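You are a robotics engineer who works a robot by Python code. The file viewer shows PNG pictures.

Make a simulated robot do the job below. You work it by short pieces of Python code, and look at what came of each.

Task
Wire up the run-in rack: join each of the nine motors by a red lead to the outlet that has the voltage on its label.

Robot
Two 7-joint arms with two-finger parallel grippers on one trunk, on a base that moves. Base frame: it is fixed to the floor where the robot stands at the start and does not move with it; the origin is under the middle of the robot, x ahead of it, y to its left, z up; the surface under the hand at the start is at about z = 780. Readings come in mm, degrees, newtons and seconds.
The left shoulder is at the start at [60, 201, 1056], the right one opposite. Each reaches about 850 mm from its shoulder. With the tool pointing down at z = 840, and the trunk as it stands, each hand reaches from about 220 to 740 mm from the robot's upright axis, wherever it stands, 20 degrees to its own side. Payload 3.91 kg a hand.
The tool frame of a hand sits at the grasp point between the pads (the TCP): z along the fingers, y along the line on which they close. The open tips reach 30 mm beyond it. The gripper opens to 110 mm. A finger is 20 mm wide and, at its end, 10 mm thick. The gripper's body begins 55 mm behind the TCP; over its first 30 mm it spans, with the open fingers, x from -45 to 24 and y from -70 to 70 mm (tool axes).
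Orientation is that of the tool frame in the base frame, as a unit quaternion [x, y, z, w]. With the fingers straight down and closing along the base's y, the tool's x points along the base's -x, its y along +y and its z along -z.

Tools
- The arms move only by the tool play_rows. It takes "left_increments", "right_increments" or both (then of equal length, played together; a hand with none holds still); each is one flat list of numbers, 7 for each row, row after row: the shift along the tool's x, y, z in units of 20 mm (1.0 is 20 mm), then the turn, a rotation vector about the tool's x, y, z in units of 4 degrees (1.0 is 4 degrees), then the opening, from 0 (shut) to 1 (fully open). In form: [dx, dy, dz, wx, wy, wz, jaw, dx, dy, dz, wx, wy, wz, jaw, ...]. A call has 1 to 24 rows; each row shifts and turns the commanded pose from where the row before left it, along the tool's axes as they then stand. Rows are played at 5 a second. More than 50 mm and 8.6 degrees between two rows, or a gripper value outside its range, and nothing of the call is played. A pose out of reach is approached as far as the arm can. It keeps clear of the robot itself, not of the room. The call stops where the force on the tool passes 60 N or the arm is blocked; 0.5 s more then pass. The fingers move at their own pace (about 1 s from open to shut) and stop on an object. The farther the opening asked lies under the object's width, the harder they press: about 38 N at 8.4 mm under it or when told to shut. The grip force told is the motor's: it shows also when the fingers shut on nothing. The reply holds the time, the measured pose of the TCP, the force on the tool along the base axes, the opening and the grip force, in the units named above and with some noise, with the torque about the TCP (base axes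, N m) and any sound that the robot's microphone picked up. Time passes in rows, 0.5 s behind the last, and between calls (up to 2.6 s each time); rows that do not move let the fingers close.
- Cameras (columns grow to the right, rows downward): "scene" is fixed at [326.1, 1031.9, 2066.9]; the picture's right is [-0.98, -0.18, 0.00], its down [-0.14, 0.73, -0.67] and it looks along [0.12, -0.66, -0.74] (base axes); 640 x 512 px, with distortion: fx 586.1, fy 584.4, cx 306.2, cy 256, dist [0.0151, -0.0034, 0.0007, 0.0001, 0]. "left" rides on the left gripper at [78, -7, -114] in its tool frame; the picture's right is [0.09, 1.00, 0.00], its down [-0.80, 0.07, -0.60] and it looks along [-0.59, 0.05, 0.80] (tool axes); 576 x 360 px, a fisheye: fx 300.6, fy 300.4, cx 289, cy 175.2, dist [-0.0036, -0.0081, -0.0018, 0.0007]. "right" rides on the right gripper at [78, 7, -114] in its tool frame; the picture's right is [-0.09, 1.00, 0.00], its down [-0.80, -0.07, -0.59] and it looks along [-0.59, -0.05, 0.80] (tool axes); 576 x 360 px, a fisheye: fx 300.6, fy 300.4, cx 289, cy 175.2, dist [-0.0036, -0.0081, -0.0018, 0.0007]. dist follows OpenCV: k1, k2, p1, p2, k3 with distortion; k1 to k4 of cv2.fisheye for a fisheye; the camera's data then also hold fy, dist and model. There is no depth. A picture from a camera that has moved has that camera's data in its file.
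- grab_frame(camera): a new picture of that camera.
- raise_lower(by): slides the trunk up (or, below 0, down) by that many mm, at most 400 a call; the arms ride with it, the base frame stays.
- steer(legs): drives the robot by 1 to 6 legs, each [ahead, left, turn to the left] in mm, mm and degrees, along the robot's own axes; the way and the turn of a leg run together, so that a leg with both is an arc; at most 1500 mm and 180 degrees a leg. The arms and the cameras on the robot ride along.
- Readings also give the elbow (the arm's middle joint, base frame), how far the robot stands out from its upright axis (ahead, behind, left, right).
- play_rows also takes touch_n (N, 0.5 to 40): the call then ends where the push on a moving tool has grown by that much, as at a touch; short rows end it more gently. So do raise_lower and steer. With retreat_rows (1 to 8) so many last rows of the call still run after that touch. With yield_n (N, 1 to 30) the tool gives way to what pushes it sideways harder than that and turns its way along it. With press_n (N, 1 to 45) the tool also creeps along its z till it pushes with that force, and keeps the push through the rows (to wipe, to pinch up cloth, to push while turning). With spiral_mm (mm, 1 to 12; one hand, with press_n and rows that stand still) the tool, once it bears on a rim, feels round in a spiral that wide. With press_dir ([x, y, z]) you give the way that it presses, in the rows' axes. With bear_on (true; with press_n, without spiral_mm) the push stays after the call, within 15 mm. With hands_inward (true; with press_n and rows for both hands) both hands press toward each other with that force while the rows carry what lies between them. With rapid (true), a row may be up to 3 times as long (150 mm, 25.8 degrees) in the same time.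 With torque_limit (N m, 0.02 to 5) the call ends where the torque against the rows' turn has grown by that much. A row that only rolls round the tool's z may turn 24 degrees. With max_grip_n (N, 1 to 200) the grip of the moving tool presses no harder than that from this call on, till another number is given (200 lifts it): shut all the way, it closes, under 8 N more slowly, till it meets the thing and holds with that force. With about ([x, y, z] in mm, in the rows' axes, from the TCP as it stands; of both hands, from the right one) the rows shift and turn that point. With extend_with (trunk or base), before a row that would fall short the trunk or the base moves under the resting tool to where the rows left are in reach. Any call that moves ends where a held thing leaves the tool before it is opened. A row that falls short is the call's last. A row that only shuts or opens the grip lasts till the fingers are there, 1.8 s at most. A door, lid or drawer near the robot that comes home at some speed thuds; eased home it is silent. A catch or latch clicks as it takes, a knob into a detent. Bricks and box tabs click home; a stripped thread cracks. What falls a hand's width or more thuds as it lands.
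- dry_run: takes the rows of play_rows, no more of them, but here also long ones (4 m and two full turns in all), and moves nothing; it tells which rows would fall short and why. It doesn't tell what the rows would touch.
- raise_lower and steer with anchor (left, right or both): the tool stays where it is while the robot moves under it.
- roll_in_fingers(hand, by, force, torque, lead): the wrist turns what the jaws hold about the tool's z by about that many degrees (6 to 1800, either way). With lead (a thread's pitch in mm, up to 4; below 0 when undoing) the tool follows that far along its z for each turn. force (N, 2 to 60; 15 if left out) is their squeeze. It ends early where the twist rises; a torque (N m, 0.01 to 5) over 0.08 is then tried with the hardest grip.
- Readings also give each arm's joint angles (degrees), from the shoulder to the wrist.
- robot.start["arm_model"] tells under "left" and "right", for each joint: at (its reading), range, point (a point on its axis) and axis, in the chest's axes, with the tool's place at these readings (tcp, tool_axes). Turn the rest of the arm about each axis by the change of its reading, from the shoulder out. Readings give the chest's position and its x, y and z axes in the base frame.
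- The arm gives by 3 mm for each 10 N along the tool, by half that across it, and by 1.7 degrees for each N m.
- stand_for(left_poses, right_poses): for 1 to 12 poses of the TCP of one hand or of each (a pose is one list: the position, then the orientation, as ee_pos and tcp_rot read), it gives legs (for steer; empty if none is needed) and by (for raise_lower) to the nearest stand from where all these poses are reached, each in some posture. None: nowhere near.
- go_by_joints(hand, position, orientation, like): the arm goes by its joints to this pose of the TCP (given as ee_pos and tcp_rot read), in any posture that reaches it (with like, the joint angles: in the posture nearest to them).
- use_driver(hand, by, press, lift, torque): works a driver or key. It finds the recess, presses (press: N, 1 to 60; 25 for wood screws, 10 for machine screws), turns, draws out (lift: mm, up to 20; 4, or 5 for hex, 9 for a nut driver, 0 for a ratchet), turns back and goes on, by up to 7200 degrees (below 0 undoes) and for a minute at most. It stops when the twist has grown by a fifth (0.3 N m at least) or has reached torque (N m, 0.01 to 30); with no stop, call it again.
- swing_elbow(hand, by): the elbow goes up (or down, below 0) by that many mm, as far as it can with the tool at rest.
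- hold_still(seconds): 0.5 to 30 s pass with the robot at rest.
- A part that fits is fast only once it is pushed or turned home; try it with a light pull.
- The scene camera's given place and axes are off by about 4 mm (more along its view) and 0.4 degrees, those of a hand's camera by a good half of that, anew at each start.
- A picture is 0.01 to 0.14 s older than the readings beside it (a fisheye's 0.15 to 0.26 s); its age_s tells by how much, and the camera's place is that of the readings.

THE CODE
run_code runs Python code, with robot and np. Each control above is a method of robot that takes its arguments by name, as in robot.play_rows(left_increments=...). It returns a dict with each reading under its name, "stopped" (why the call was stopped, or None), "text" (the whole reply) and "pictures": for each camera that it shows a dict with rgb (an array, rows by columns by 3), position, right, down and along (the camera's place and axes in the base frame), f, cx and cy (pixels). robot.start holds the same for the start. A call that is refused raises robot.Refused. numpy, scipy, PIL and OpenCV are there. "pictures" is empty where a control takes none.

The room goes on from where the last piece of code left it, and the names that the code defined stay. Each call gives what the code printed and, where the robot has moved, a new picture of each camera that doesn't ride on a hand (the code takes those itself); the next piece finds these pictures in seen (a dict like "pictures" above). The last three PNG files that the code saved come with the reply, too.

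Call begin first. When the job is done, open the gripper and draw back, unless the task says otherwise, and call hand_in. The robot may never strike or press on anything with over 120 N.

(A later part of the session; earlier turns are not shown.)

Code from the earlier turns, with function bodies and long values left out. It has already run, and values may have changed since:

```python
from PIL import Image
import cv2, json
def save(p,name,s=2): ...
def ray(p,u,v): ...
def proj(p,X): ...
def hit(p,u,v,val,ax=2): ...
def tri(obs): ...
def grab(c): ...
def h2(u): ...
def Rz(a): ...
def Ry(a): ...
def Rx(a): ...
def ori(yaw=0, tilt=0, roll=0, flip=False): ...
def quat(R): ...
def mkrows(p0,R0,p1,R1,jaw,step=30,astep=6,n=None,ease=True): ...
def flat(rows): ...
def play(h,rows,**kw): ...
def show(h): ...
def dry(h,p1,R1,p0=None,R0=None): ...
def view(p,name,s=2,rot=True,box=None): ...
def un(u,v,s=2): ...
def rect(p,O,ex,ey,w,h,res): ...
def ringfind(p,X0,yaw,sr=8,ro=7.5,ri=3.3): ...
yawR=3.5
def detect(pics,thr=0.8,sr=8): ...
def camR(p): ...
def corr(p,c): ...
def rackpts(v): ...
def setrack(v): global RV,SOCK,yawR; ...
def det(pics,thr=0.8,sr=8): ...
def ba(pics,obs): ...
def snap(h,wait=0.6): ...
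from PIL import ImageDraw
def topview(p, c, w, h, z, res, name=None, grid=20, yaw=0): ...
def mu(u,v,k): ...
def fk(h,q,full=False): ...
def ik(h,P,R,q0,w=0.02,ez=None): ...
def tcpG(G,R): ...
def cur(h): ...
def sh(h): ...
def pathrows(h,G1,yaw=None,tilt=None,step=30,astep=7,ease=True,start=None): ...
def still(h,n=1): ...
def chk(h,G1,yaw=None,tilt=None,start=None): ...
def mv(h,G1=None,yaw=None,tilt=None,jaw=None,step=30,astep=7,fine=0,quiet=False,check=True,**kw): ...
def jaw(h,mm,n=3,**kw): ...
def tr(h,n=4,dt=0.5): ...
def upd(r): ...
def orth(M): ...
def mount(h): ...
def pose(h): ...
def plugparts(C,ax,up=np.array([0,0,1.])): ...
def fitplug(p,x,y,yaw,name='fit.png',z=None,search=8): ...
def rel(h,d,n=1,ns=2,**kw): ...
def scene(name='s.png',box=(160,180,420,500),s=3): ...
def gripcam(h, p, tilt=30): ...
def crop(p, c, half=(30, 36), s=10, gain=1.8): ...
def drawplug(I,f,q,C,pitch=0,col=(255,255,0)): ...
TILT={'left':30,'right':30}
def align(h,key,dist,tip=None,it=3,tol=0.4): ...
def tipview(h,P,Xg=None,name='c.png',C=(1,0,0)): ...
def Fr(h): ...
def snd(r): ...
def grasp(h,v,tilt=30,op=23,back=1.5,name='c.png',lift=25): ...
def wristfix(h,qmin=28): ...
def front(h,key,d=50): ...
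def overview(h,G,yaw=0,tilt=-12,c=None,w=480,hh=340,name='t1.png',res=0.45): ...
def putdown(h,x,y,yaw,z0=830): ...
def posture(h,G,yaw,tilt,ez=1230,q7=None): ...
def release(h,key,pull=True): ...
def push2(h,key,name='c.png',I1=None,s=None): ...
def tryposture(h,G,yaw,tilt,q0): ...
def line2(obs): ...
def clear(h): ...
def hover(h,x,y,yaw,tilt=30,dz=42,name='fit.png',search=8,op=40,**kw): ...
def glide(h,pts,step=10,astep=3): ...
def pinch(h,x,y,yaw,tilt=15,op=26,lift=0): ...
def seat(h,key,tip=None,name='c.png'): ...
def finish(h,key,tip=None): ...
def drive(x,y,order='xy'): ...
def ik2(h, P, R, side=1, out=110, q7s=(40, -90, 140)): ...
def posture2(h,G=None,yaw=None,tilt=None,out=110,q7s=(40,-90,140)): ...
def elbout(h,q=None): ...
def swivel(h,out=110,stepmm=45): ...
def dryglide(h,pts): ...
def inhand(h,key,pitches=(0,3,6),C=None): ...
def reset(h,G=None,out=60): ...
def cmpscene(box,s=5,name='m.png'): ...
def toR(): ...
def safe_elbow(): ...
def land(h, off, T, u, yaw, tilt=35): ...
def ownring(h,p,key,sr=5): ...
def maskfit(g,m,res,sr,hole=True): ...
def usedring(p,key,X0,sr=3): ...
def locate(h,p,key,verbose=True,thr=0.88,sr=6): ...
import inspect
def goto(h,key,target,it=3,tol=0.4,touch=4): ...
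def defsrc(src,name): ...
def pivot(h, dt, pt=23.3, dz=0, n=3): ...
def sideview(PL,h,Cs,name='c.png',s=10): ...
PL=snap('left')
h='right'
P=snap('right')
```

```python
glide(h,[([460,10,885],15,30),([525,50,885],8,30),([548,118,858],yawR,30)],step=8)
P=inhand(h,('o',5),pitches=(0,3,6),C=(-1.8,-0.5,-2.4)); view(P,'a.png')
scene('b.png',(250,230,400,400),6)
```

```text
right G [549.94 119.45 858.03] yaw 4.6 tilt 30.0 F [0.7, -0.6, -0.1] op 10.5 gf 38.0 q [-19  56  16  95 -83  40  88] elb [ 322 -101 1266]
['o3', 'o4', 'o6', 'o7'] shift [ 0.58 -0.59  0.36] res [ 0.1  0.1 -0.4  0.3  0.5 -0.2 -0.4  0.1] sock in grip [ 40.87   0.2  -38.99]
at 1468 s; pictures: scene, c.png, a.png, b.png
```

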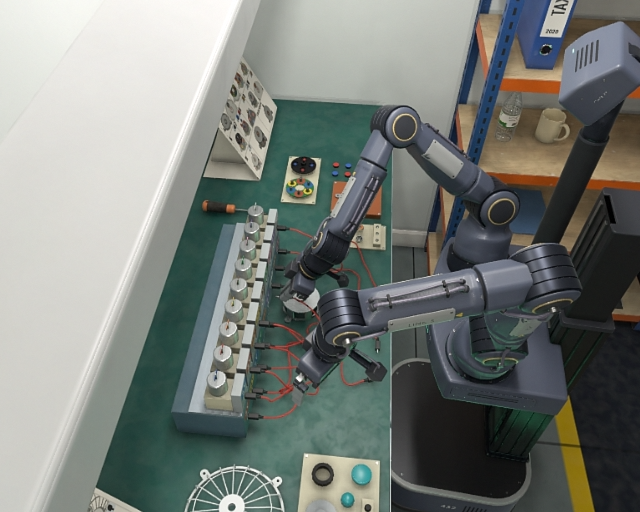

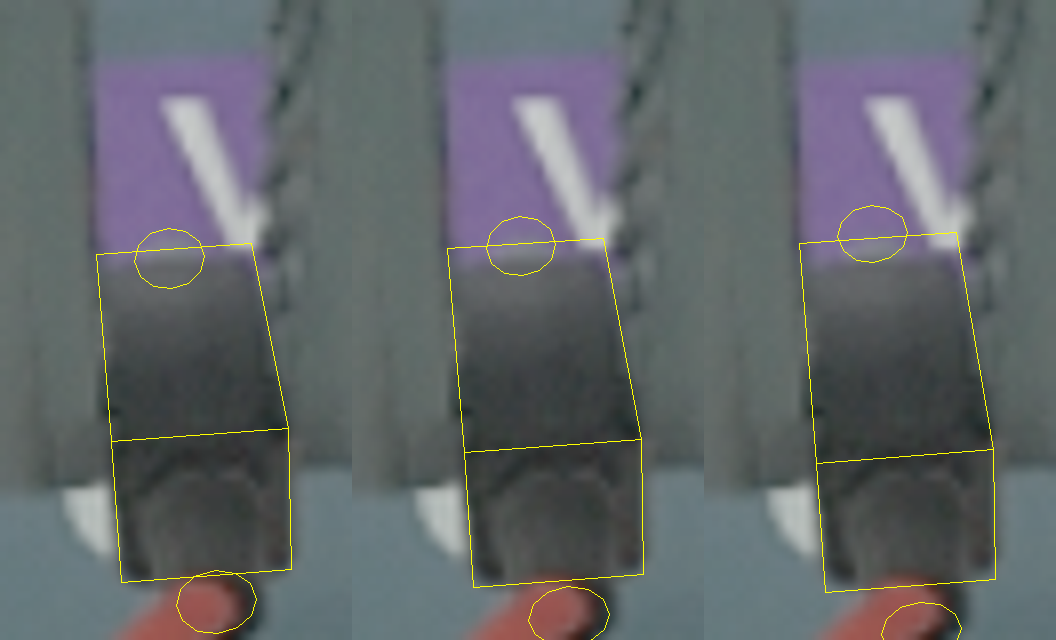

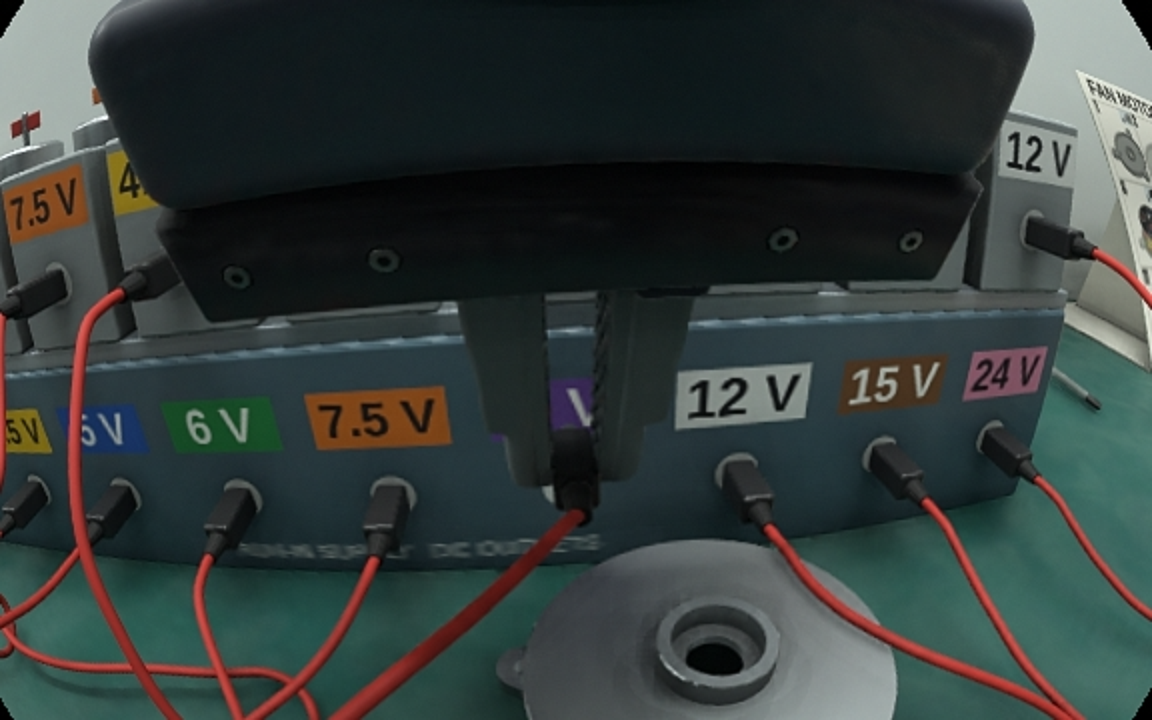

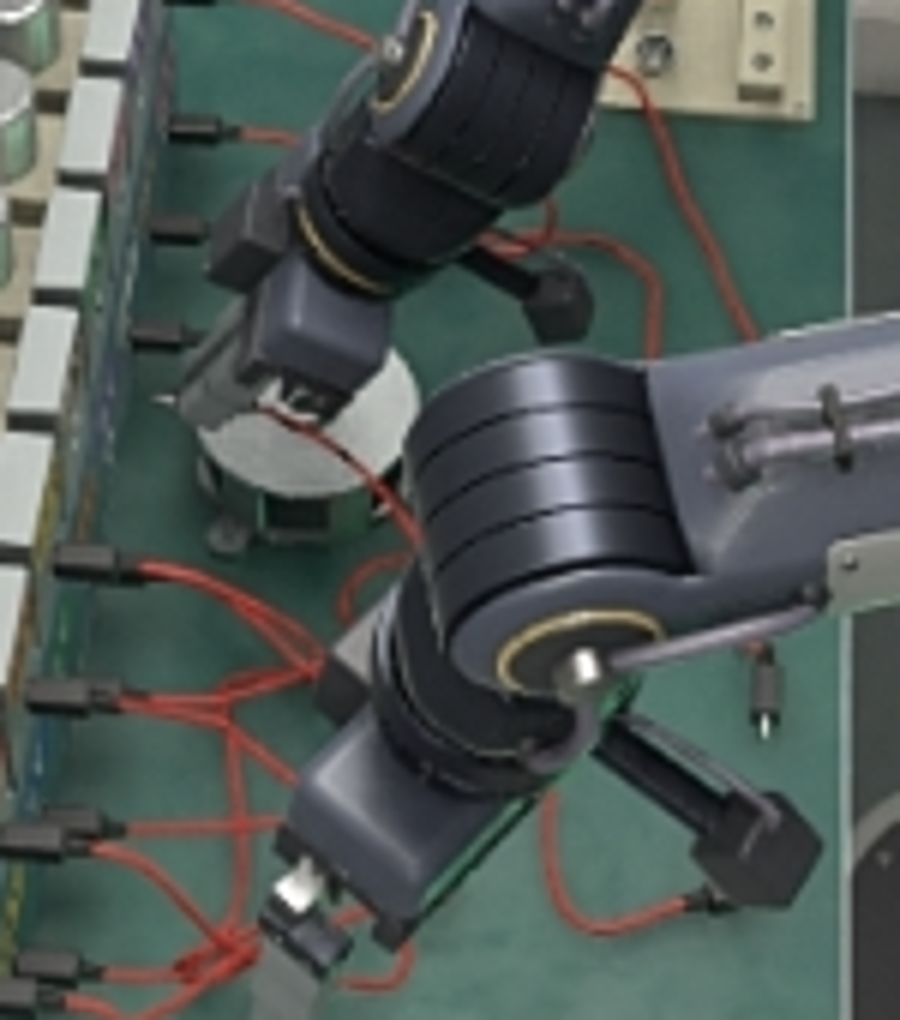

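```python
key=('o',5); tip=np.array([20.2,-0.55,-2.6])
pivot(h,-4,pt=20.2)
P,Xg=goto(h,key,[44,-0.55,-7.0],touch=5); print(Fr(h))
I1=tipview(h,P,Xg,None,C=(-1.8,-0.5,-2.6))
P,Xg=goto(h,key,[24,-0.55,-8.0],touch=5,tol=0.6); print(Fr(h))
I2=tipview(h,P,Xg,None,C=(-1.8,-0.5,-2.6))
Image.fromarray(np.hstack([I1,I2])).save('b.png'); view(P,'a.png'); sh(h)
```

```text
['o3', 'o4', 'o6', 'o7'] shift [ 0.93 -0.54  0.61] res [ 0.2  0.1 -0.5  0.2  0.4 -0.1 -0.4  0.1] sock in grip [ 44.47   0.77 -36.68]
['o3', 'o4', 'o7'] shift [ 1.25 -0.82  2.34] res [-0.  -0.2 -0.2  0.1  0.1 -0.1] sock in grip [44.02 -0.29 -7.37]
['o3', 'o4', 'o7'] shift [ 1.13 -0.77  2.39] res [-0.1 -0.2 -0.1  0.1  0.1 -0.1] sock in grip [43.89 -0.33 -7.46]
['o3', 'o4', 'o7', 'o5'] shift [ 1.04 -1.6   0.68] res [ 0.2 -0.  -0.2  0.3  0.  -0.1  0.1 -0. ] sock in grip [43.97 -1.02 -6.61]
[ 0.48 -0.24 -0.5 ]
['o3', 'o4', 'o7', 'o5'] shift [ 1.02 -1.57  0.66] res [ 0.2 -0.1 -0.   0.3  0.1 -0.2 -0.   0.1] sock in grip [43.96 -0.97 -6.63]
['o2', 'o3', 'm3', 'o4', 'o7'] shift [ 0.26 -1.2   1.49] res [  1.5   0.4   0.7   0.2 -41.4 -65.7  -0.1   0.3  -0.3   0.1] sock in grip [24.11 -0.05 -7.87]
[ 0.61  0.15 -0.3 ]
right G [566.8  120.07 830.  ] yaw 4.6 tilt 26.0 F [0.6, 0.2, -0.3] op 10.5 gf 37.8 q [-17  61  16  88 -78  41  80] elb [ 341 -102 1240]
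at 1478 s; pictures: scene, b.png, a.png
```

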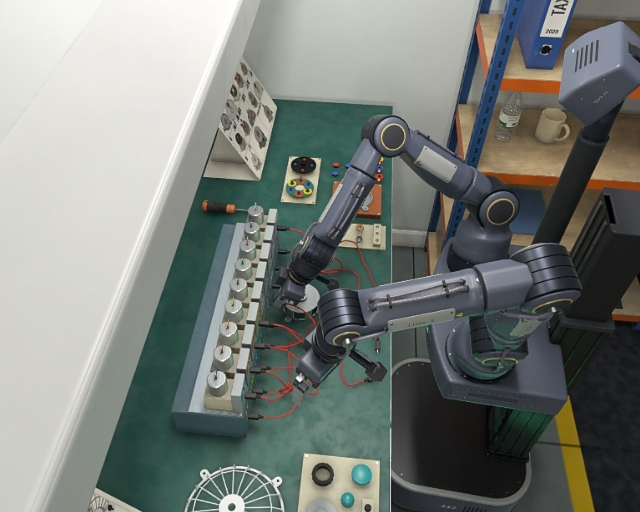

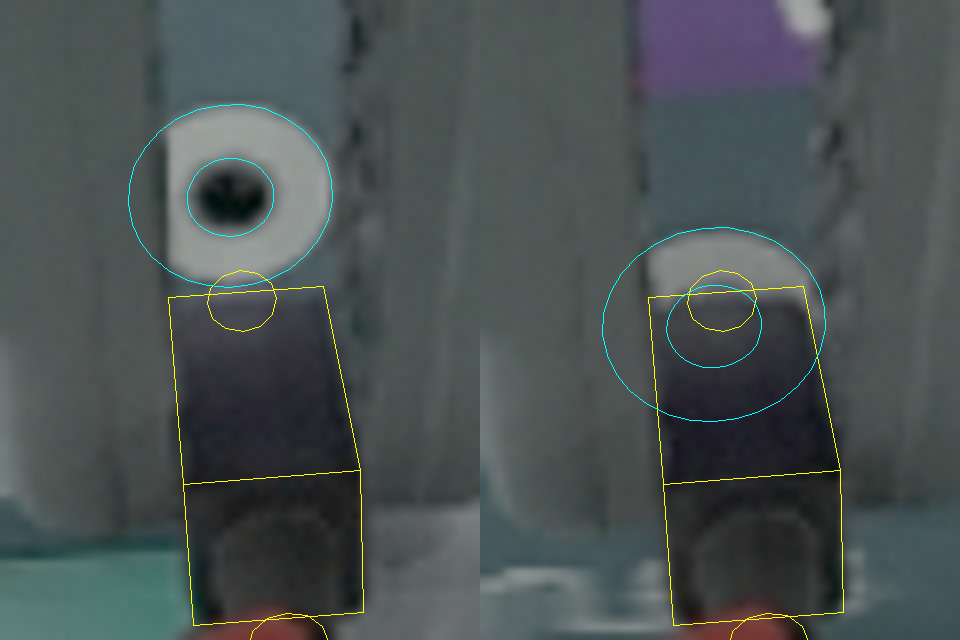

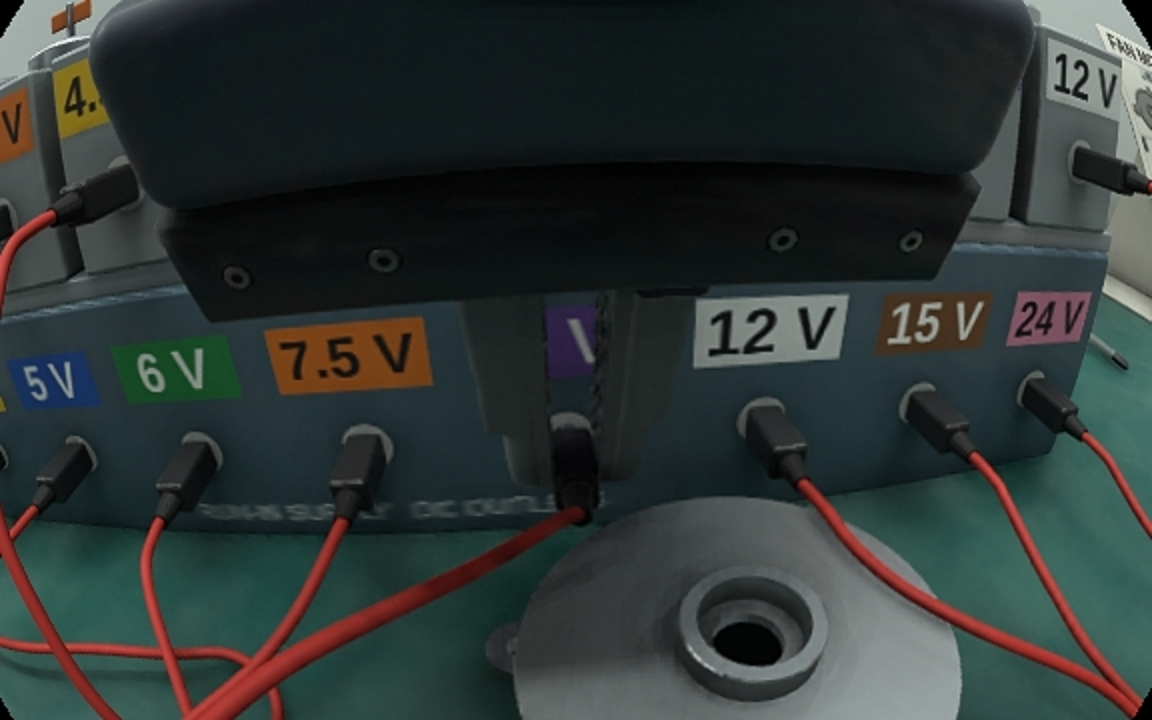

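```python
src=inspect.getsource(locate).replace("if s>0.82: obs.append","if s>0.82 and np.linalg.norm(X-X0-BIAS[h])<4.5: obs.append")
defsrc(src,'locate')
P=snap(h); Xg,Mi=locate(h,P,key)
for i in range(4):
    e=Xg-[22.3,-0.6,-2.7]
    if np.linalg.norm(e[1:])<0.45 and abs(e[0])<0.9: break
    if np.linalg.norm(e)>3.5: e*=0.7
    r=rel(h,Mi@e,n=2,ns=3); print(Fr(h),snd(r))
    P=snap(h,0.5); Xg,Mi=locate(h,P,key)
    if np.linalg.norm(Fr(h))>3: break
I2=tipview(h,P,Xg,'b.png',C=None); view(P,'a.png')
```

```text
['o2', 'o3', 'o4', 'o7'] shift [ 0.58 -1.11  1.28] res [ 0.2  0.1 -0.1 -0.1 -0.3  0.2  0.3 -0.1] sock in grip [24.45  0.02 -8.17]
[-0.53 -0.36 -0.2 ] []
['o2', 'o3', 'o4', 'o7'] shift [ 0.8  -1.04  1.77] res [-0.2 -0.2  0.3  0.1 -0.3  0.1  0.2 -0.1] sock in grip [21.05 -0.86 -4.68]
[ 0.18 -0.22 -0.2 ] []
['o3', 'o4', 'o7', 'o8'] shift [ 0.65 -1.95  1.54] res [-0.1 -0.1  0.   0.2  0.4  0.1 -0.1 -0.2] sock in grip [22.9   0.06 -2.76]
[-0.16  0.51  0.9 ] []
['o2', 'o3', 'o4'] shift [ 1.4  -0.09  1.49] res [ 0.2  0.  -0.  -0.1 -0.3 -0. ] sock in grip [22.89 -1.2  -2.26]
[0.41 0.17 0.2 ] []
['o2', 'o3', 'o4'] shift [ 1.84 -0.93  2.26] res [ 0.   0.1  0.  -0.2 -0.1 -0.1] sock in grip [22.07 -0.36 -2.95]
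at 1485 s; pictures: scene, b.png, a.png
```

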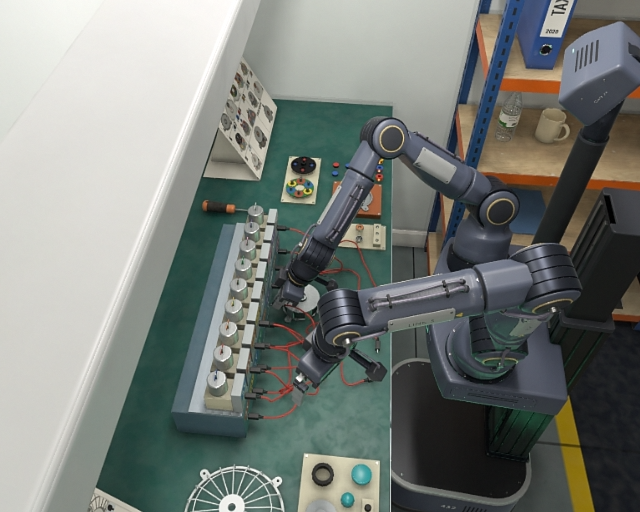

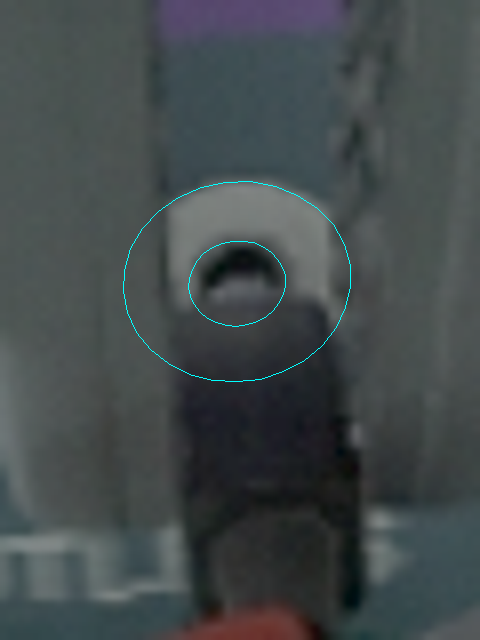

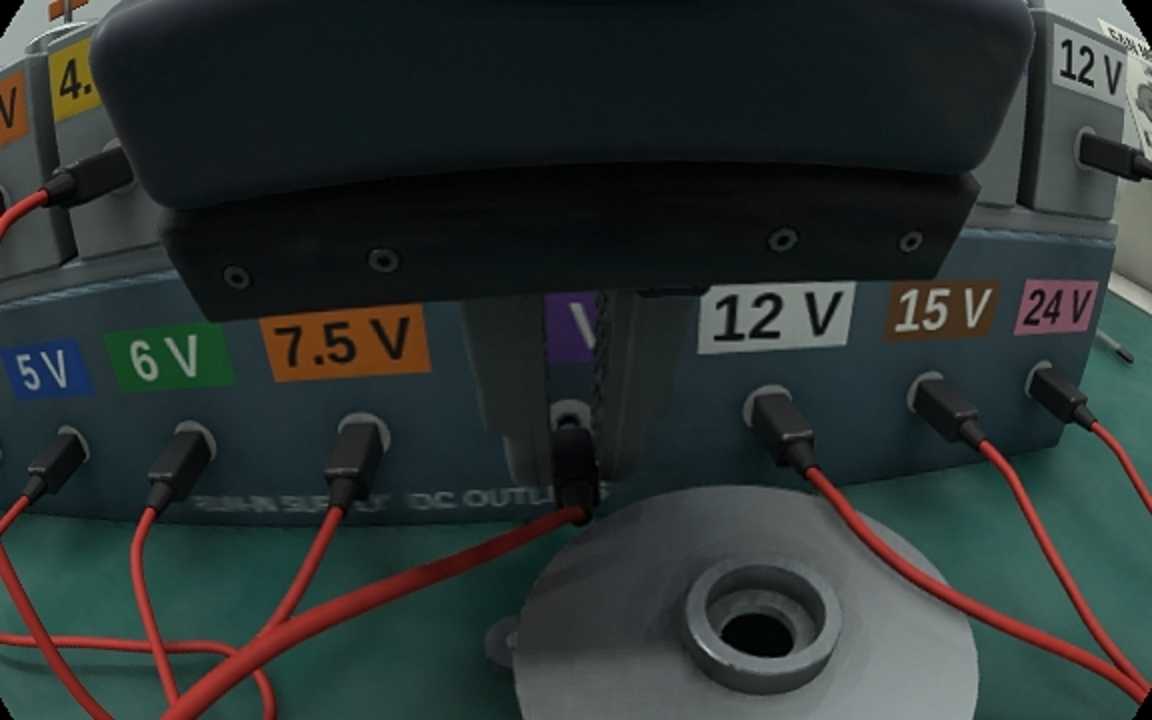

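```python
n=Rz(yawR)[:,0]; s=[]
r=rel(h,n*6.5,n=5,ns=1,touch_n=7); s+=snd(r)
P=snap(h,0.5); X1,Mi=locate(h,P,key); print(Fr(h),s)
I1=tipview(h,P,X1,None,C=None)
if X1[0]<18.3:
    pivot(h,3.5,pt=X1[0]); P=snap(h,0.5); X1,Mi=locate(h,P,key); print(Fr(h),cur(h))
I2=tipview(h,P,X1,None,C=None); Image.fromarray(np.hstack([I1,I2])).save('b.png')
```

```text
['o3', 'o4', 'o6', 'o7'] shift [ 0.99 -1.96  1.47] res [ 0.3 -0.  -0.6  0.1  0.9 -0.1 -0.3 -0. ] sock in grip [17.36 -0.61 -3.49]
[-5.85 -2.94  2.9 ] []
['o3', 'o4', 'o7'] shift [ 1.36 -0.82  2.12] res [ 0.3 -0.1 -0.4 -0.   0.2 -0. ] sock in grip [16.2  -0.5  -3.39]
[-4.88 -2.12  2.1 ] (array([575.19, 121.53, 824.74]), np.float64(4.138233224516057), np.float64(29.139032179893466))
at 1489 s; pictures: scene, b.png
```

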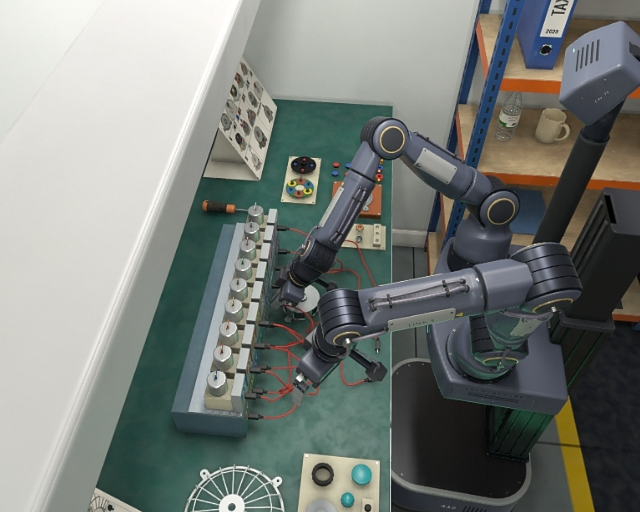

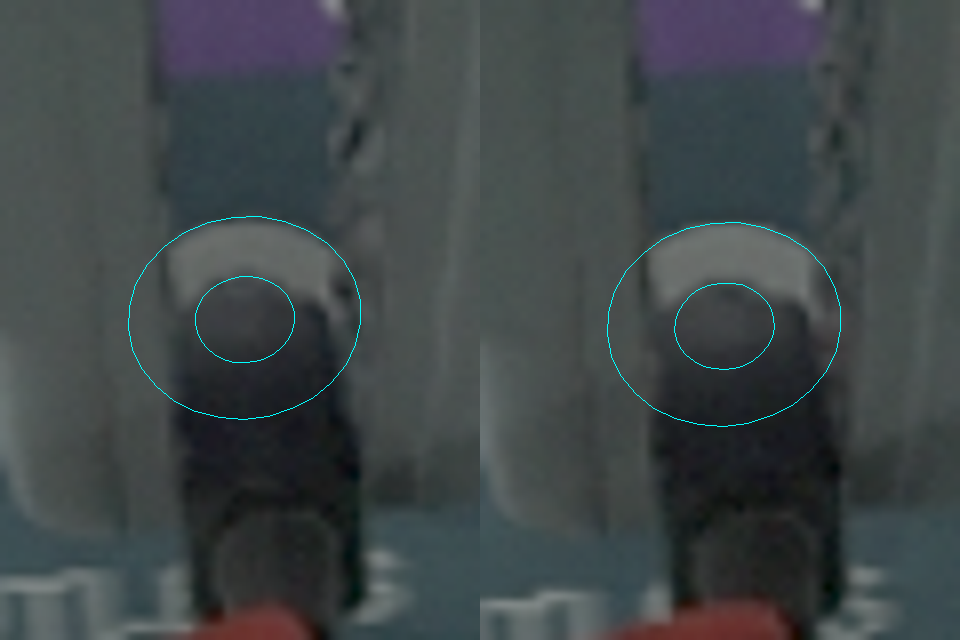

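```python
rel(h,[0,-0.4,0.4],n=1,ns=2); print(Fr(h))
X,s=push2(h,key,'b.png')
P=snap(h); view(P,'a.png')
```

```text
[-2.2   0.08  0.3 ]
STOPPED: stopped in row 10 (right hand): the force on the tool changed by as much as was asked; the commanded pose now 
in2 [11.06 -0.51 -3.42] [-2.65 -0.49  0.7 ] ['heard: snap']
at 1493 s; pictures: scene, b.png, a.png
```

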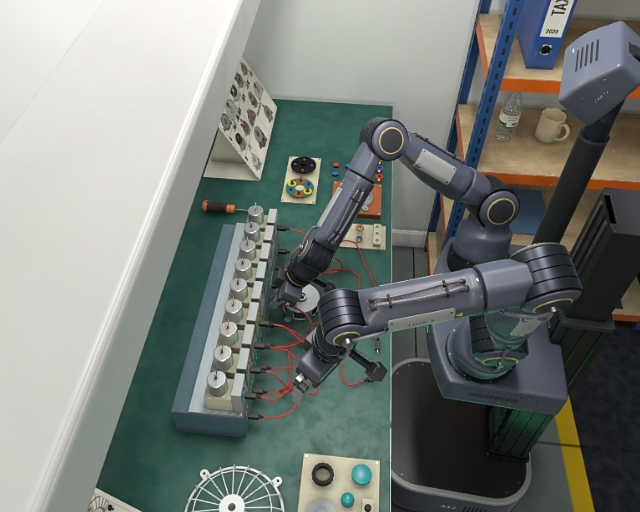

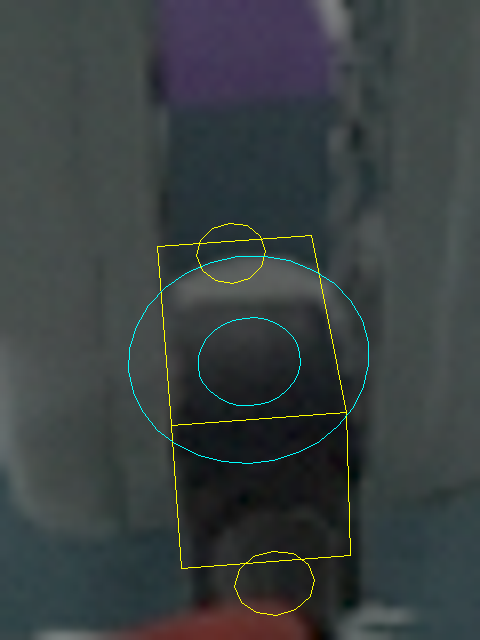

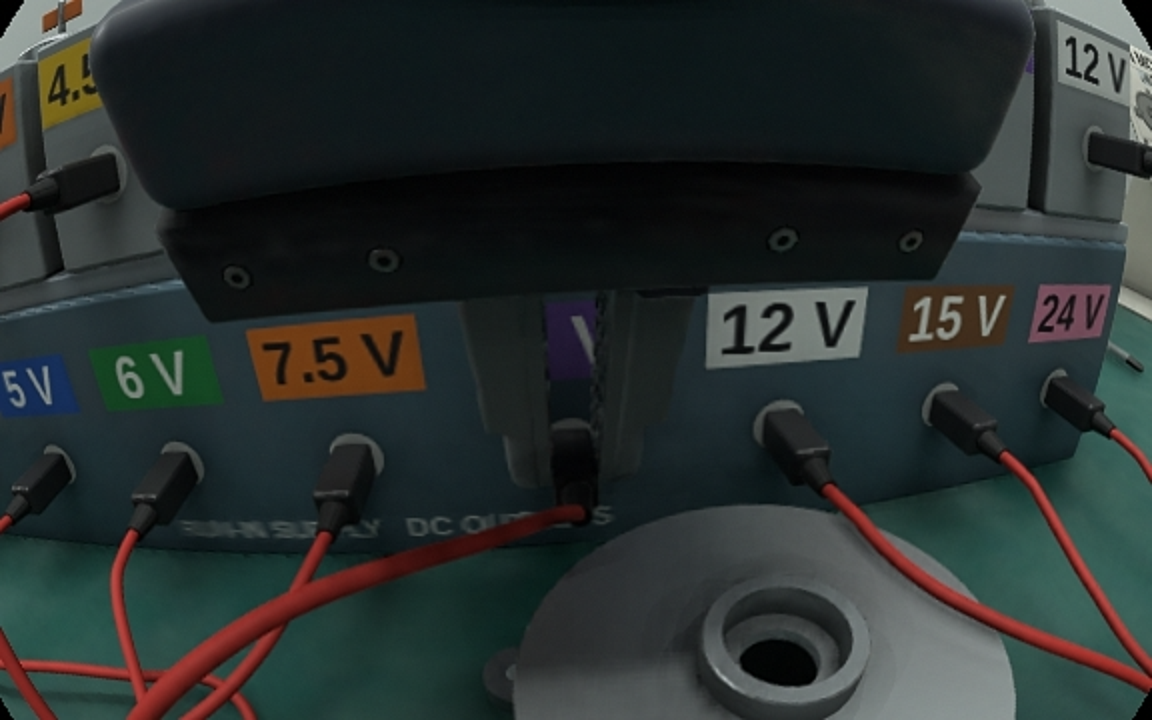

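```python
release(h,key)
P=snap(h); view(P,'a.png')
mv('right',[490,110,990],0,20,quiet=True)
overview('right',[385,130,1070],0,-14,c=[430,120],w=560)
```

```text
pull [10.97 -0.46 -3.37] [ 1.83 -0.95 -2.1 ] []
[] []
right G [ 384.59  128.29 1068.46] yaw -0.2 tilt -14.2 F [-0.8, -0.2, 0.0] op 109.4 gf 0.1 q [-18  43  38  75 -26  95  60] elb [ 280 -141 1308]
at 1504 s; pictures: scene, a.png, t1.png
```

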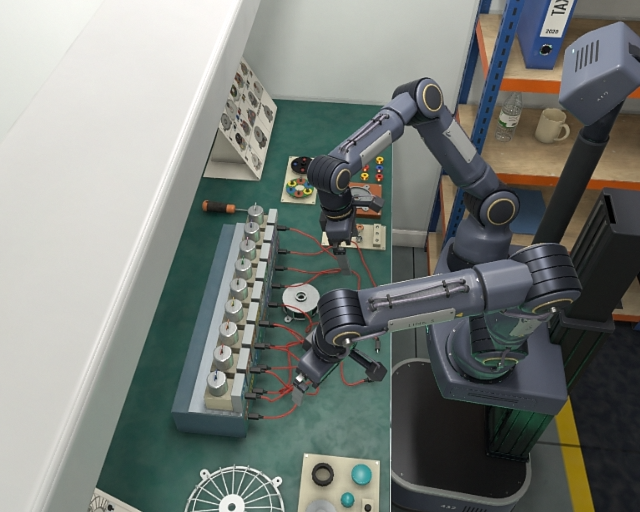

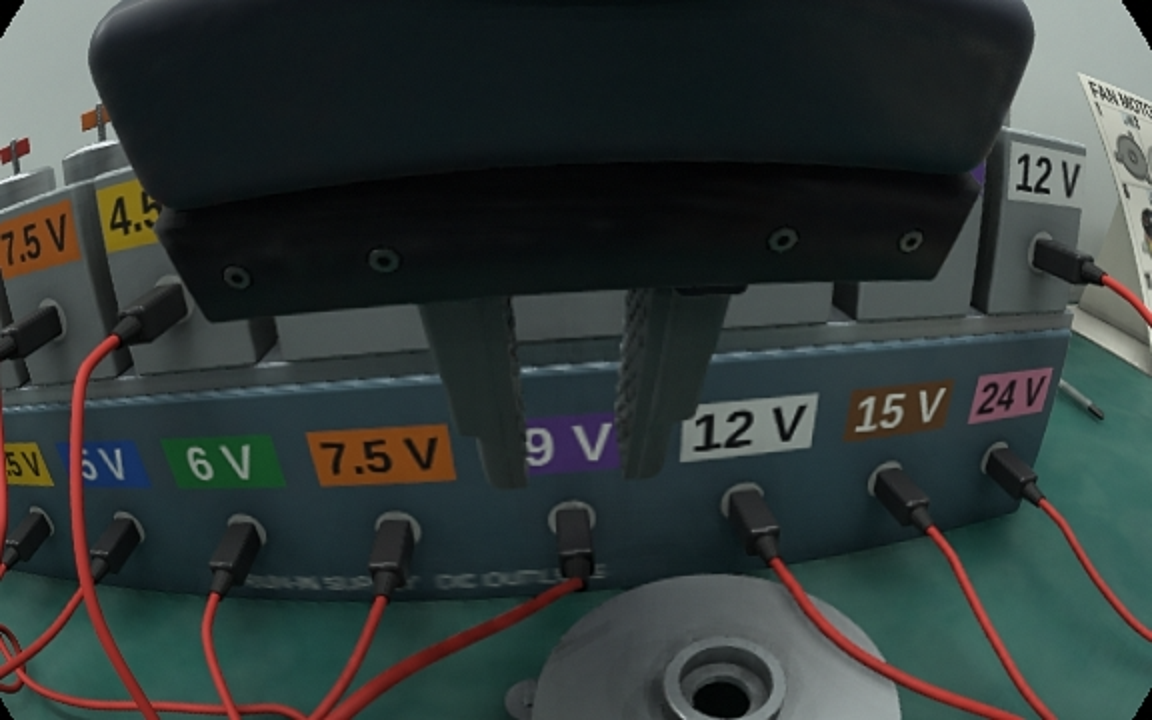

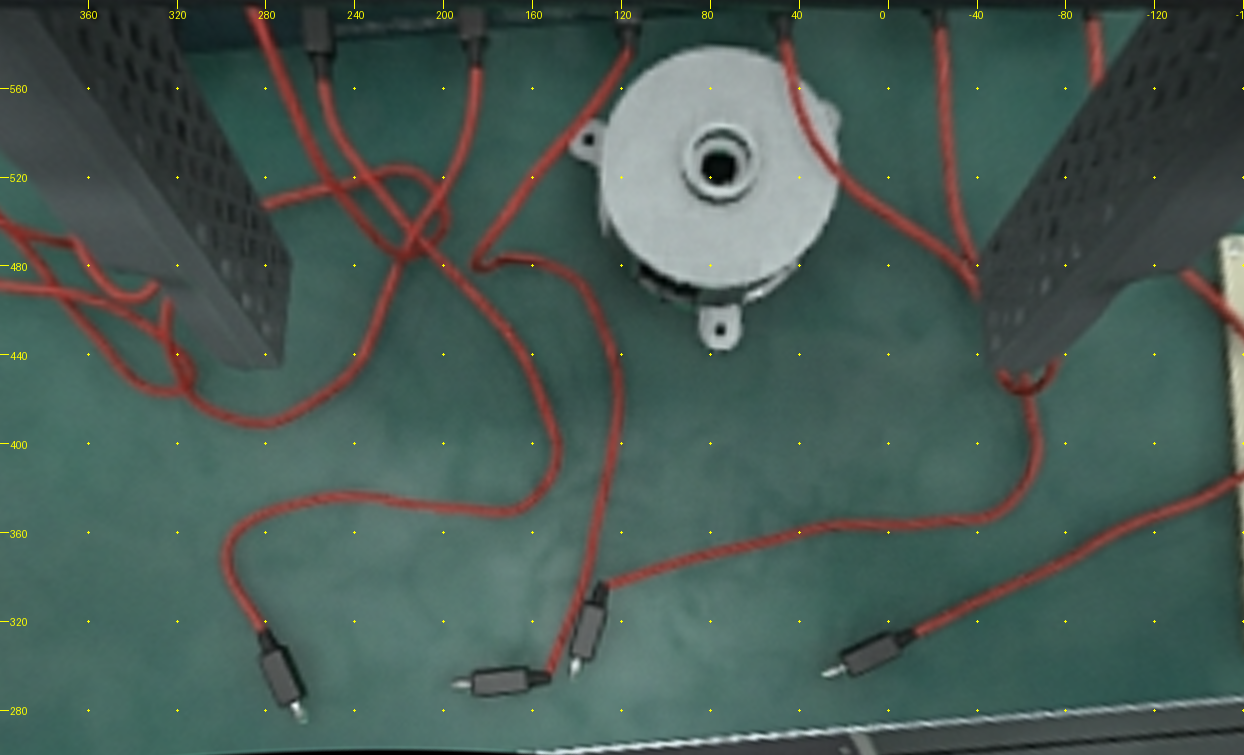

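```python
mv(h,[293,174,900],93,30,jaw=40)
v,P,im=hover(h,293,174,93); view(P,'a.png')
```

```text
right G [291.98 174.62 899.65] yaw 93.2 tilt 30.4 F [0.7, 0.0, -0.1] op 39.7 gf 0.2 q [  5  50  53 125 -66  31   2] elb [ 319 -217 1252]
right G [292.23 180.6  829.43] yaw 93.2 tilt 29.9 F [-0.1, -0.6, -0.7] op 39.7 gf 0.0 q [ -2  57  38 125 -87  21  17] elb [ 343 -172 1233]
plug [292.14 177.61  93.01] score 307
at 1510 s; pictures: scene, fit.png, a.png
```

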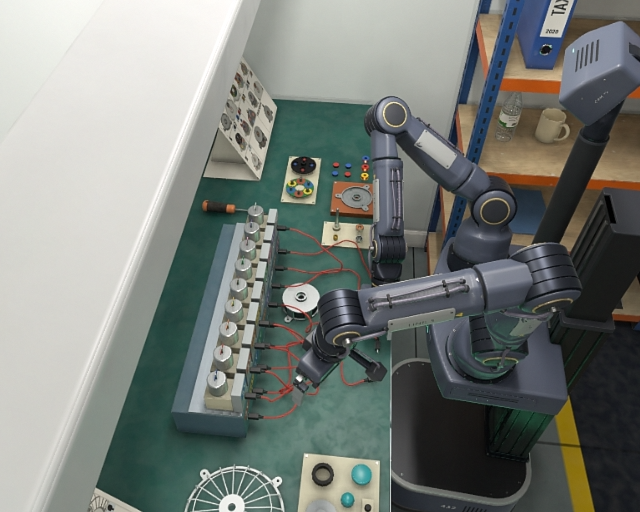

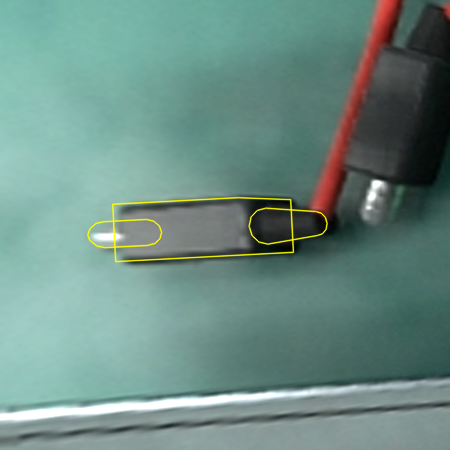

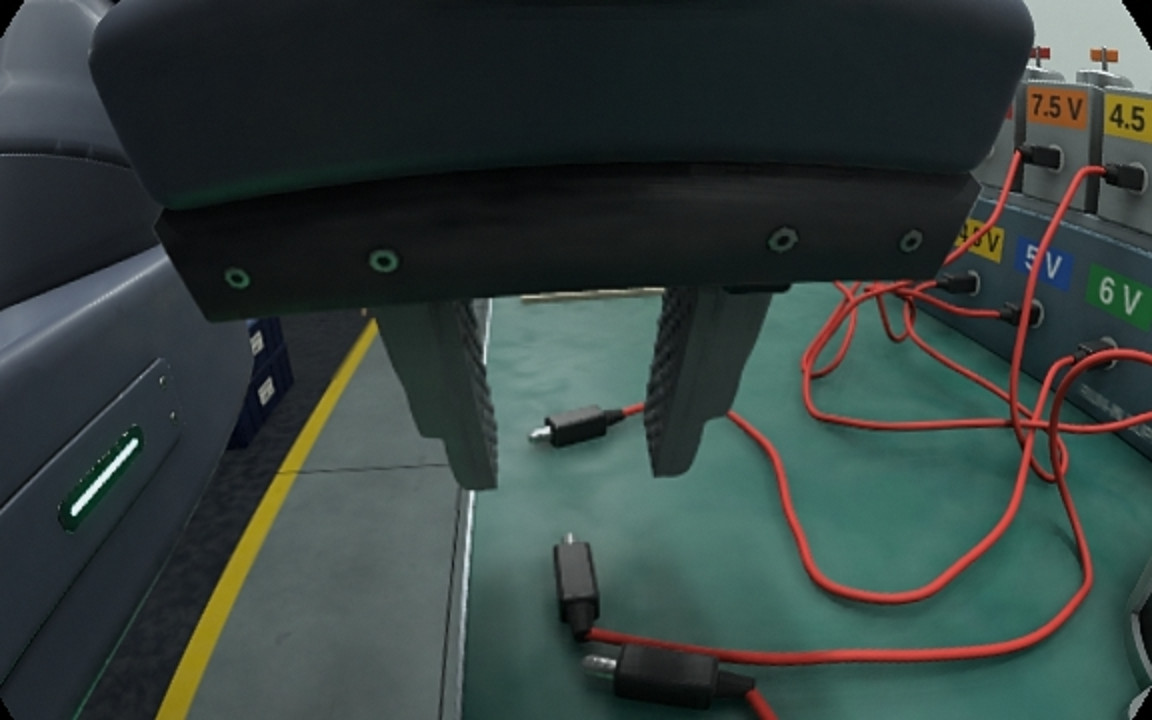

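```python
P=grasp(h,v,back=1.5)
glide(h,[([300,165,880],90,30),([310,100,930],65,30),([370,10,940],30,30),([470,-10,935],yawR,30)],step=12,astep=5)
front(h,('m',7)); sh(h)
P=inhand(h,('m',7),pitches=(-3,0,3)); view(P,'a.png')
```

```text
STOPPED: stopped in row 7 (right hand): the force on the tool changed by as much as was asked; the commanded pose now l
touch z 785.2 opening 11.0
right G [472.28  -7.6  935.63] yaw 4.6 tilt 29.8 F [-0.2, 0.2, 0.1] op 11.0 gf 37.6 q [ -2  28  26 120 -79  38  80] elb [ 219 -219 1339]
right G [549.74  -9.23 915.5 ] yaw 4.8 tilt 30.2 F [0.6, -0.5, 0.6] op 11.0 gf 38.3 q [  1  38  24 106 -80  38  72] elb [ 271 -215 1304]
right G [549.74  -9.23 915.5 ] yaw 4.8 tilt 30.2 F [0.6, -0.5, 0.6] op 11.0 gf 38.3 q [  1  38  24 106 -80  38  72] elb [ 271 -215 1304]
['m4', 'm5', 'o6', 'm6', 'o7', 'm7'] shift [ 1.59 -1.27  1.01] res [-0.   0.1  0.   0.1 -0.1  0.2  0.1 -0.  -0.1 -0.3 -0.   0. ] sock in grip [52.21 -0.91 -0.58]
at 1530 s; pictures: scene, c.png, a.png
```

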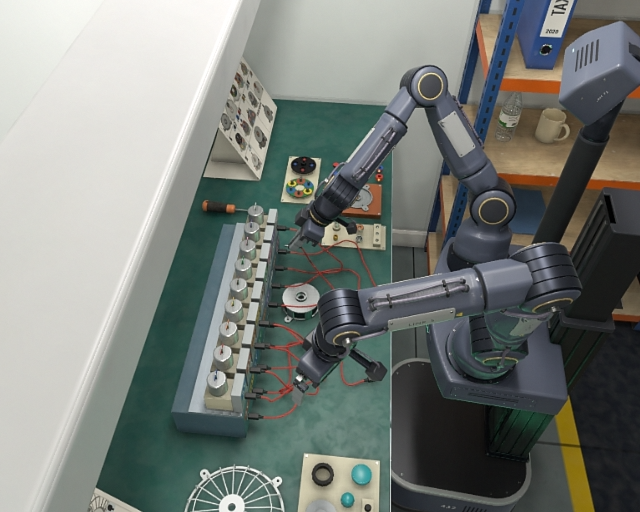

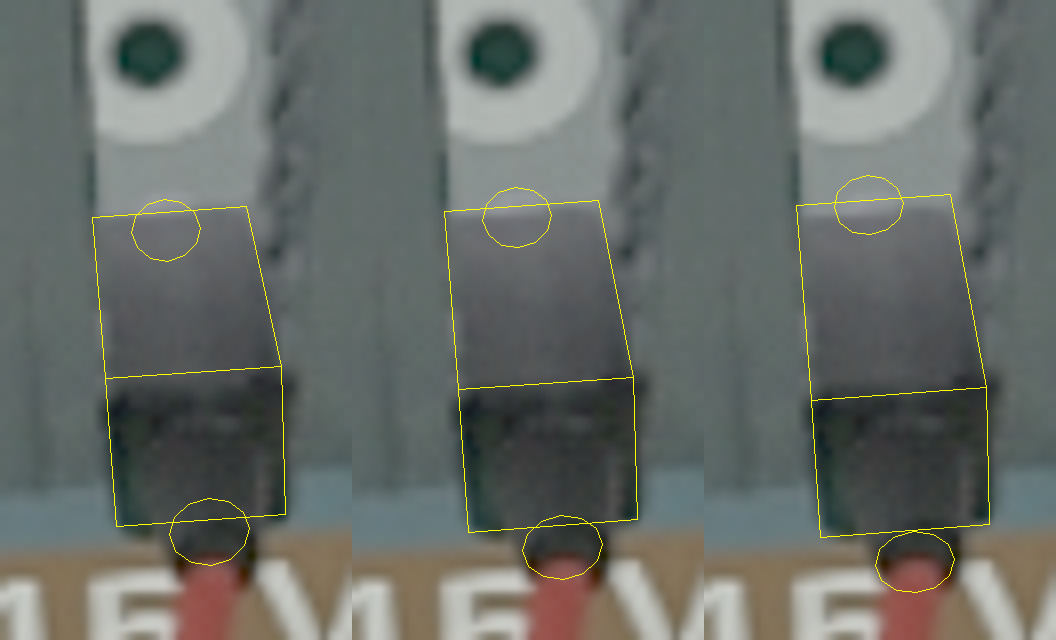

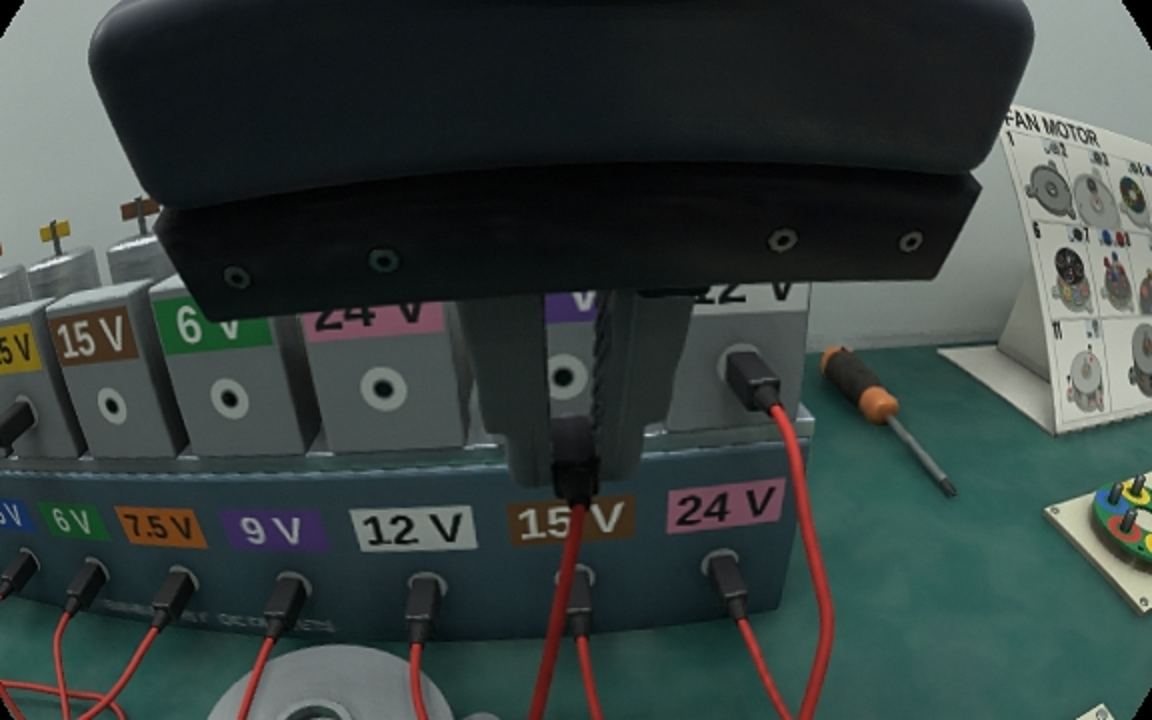

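```python
finish(h,('m',7),np.array([23.0,-0.55,-0.2]))
mv('right',[470,0,1020],0,20,quiet=True)
overview('right',[385,40,1080],0,-14,c=[430,40],w=560)
```

```text
['m4', 'm5', 'o6', 'm6', 'o7', 'o8'] shift [ 1.43 -0.43  1.63] res [-0.1  0.1  0.1  0.  -0.5  0.   0.2  0.1 -1.6 -0.3  1.  -0.2] sock in grip [27.21 -0.98 -0.11]
STOPPED: stopped in row 9 (right hand): the force on the tool changed by as much as was asked; the commanded pose now l
in1 [17.99 -0.56 -0.37] [-0.18 -0.99  0.4 ] []
STOPPED: stopped in row 9 (right hand): the force on the tool changed by as much as was asked; the commanded pose now l
in2 [12.58 -0.63 -0.35] [-4.1  -1.08  2.1 ] ['heard: snap']
pull [12.69 -0.53 -0.45] [ 5.4  -1.43  0.5 ] []
[] []
right G [ 384.84   42.67 1083.81] yaw -0.0 tilt -14.2 F [-0.5, -0.2, 0.4] op 109.7 gf 0.1 q [ -6  33  40  83 -24  96  51] elb [ 244 -200 1330]
at 1551 s; pictures: scene, c.png, t1.png
```

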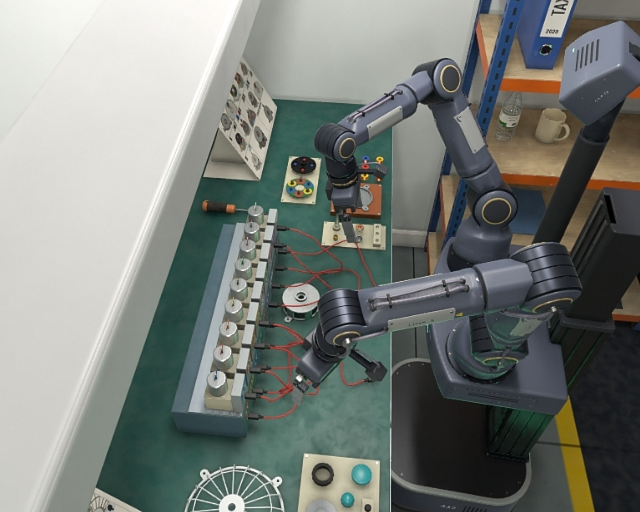

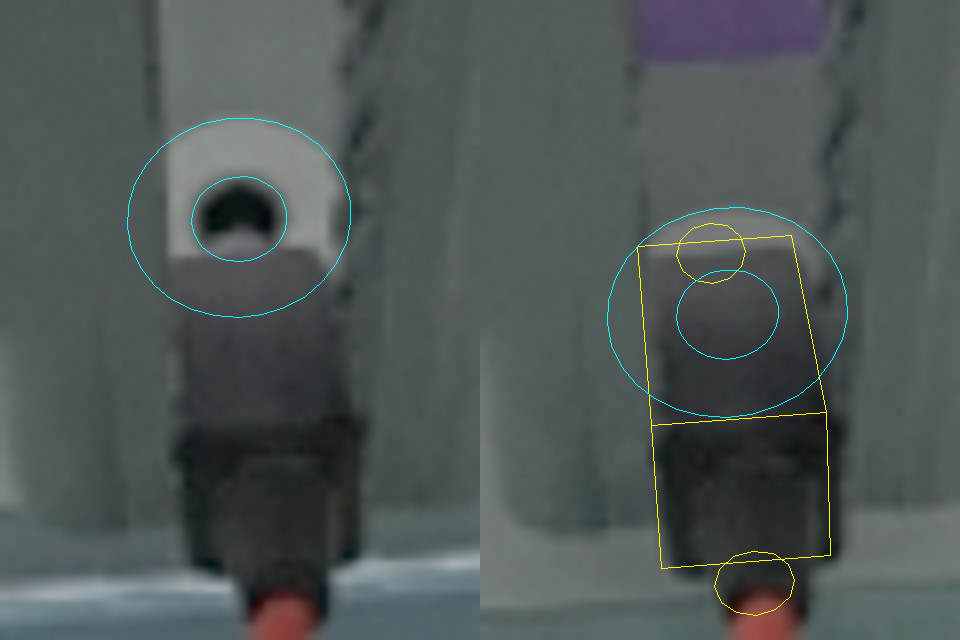

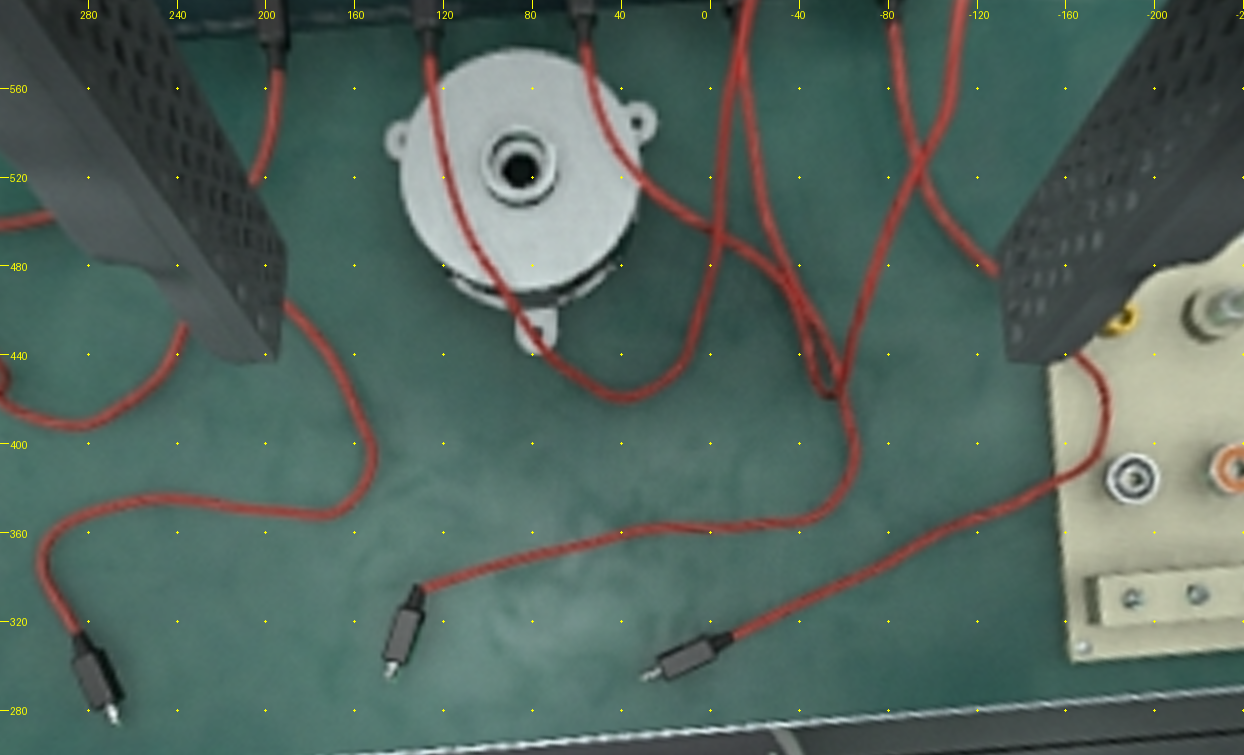

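```python
print(chk(h,[316,137,900],163,30))
mv(h,[340,120,980],80,15,jaw=40,quiet=True)
mv(h,[316,137,900],163,30,jaw=40)
v,P,im=hover(h,316,137,163); view(P,'a.png')
```

```text
every row is in reach
right G [316.43 138.96 898.93] yaw 163.0 tilt 29.9 F [0.0, -0.9, -0.2] op 40.2 gf 0.1 q [ 10  74  67  97 -49  82 -85] elb [ 380 -206 1129]
right G [310.88 138.37 828.78] yaw 162.8 tilt 29.9 F [-1.0, -0.2, -0.6] op 40.2 gf 0.0 q [ 11  80  60  98 -56  75 -86] elb [ 388 -205 1091]
plug [313.   139.82 162.21] score 368
at 1560 s; pictures: scene, fit.png, a.png
```

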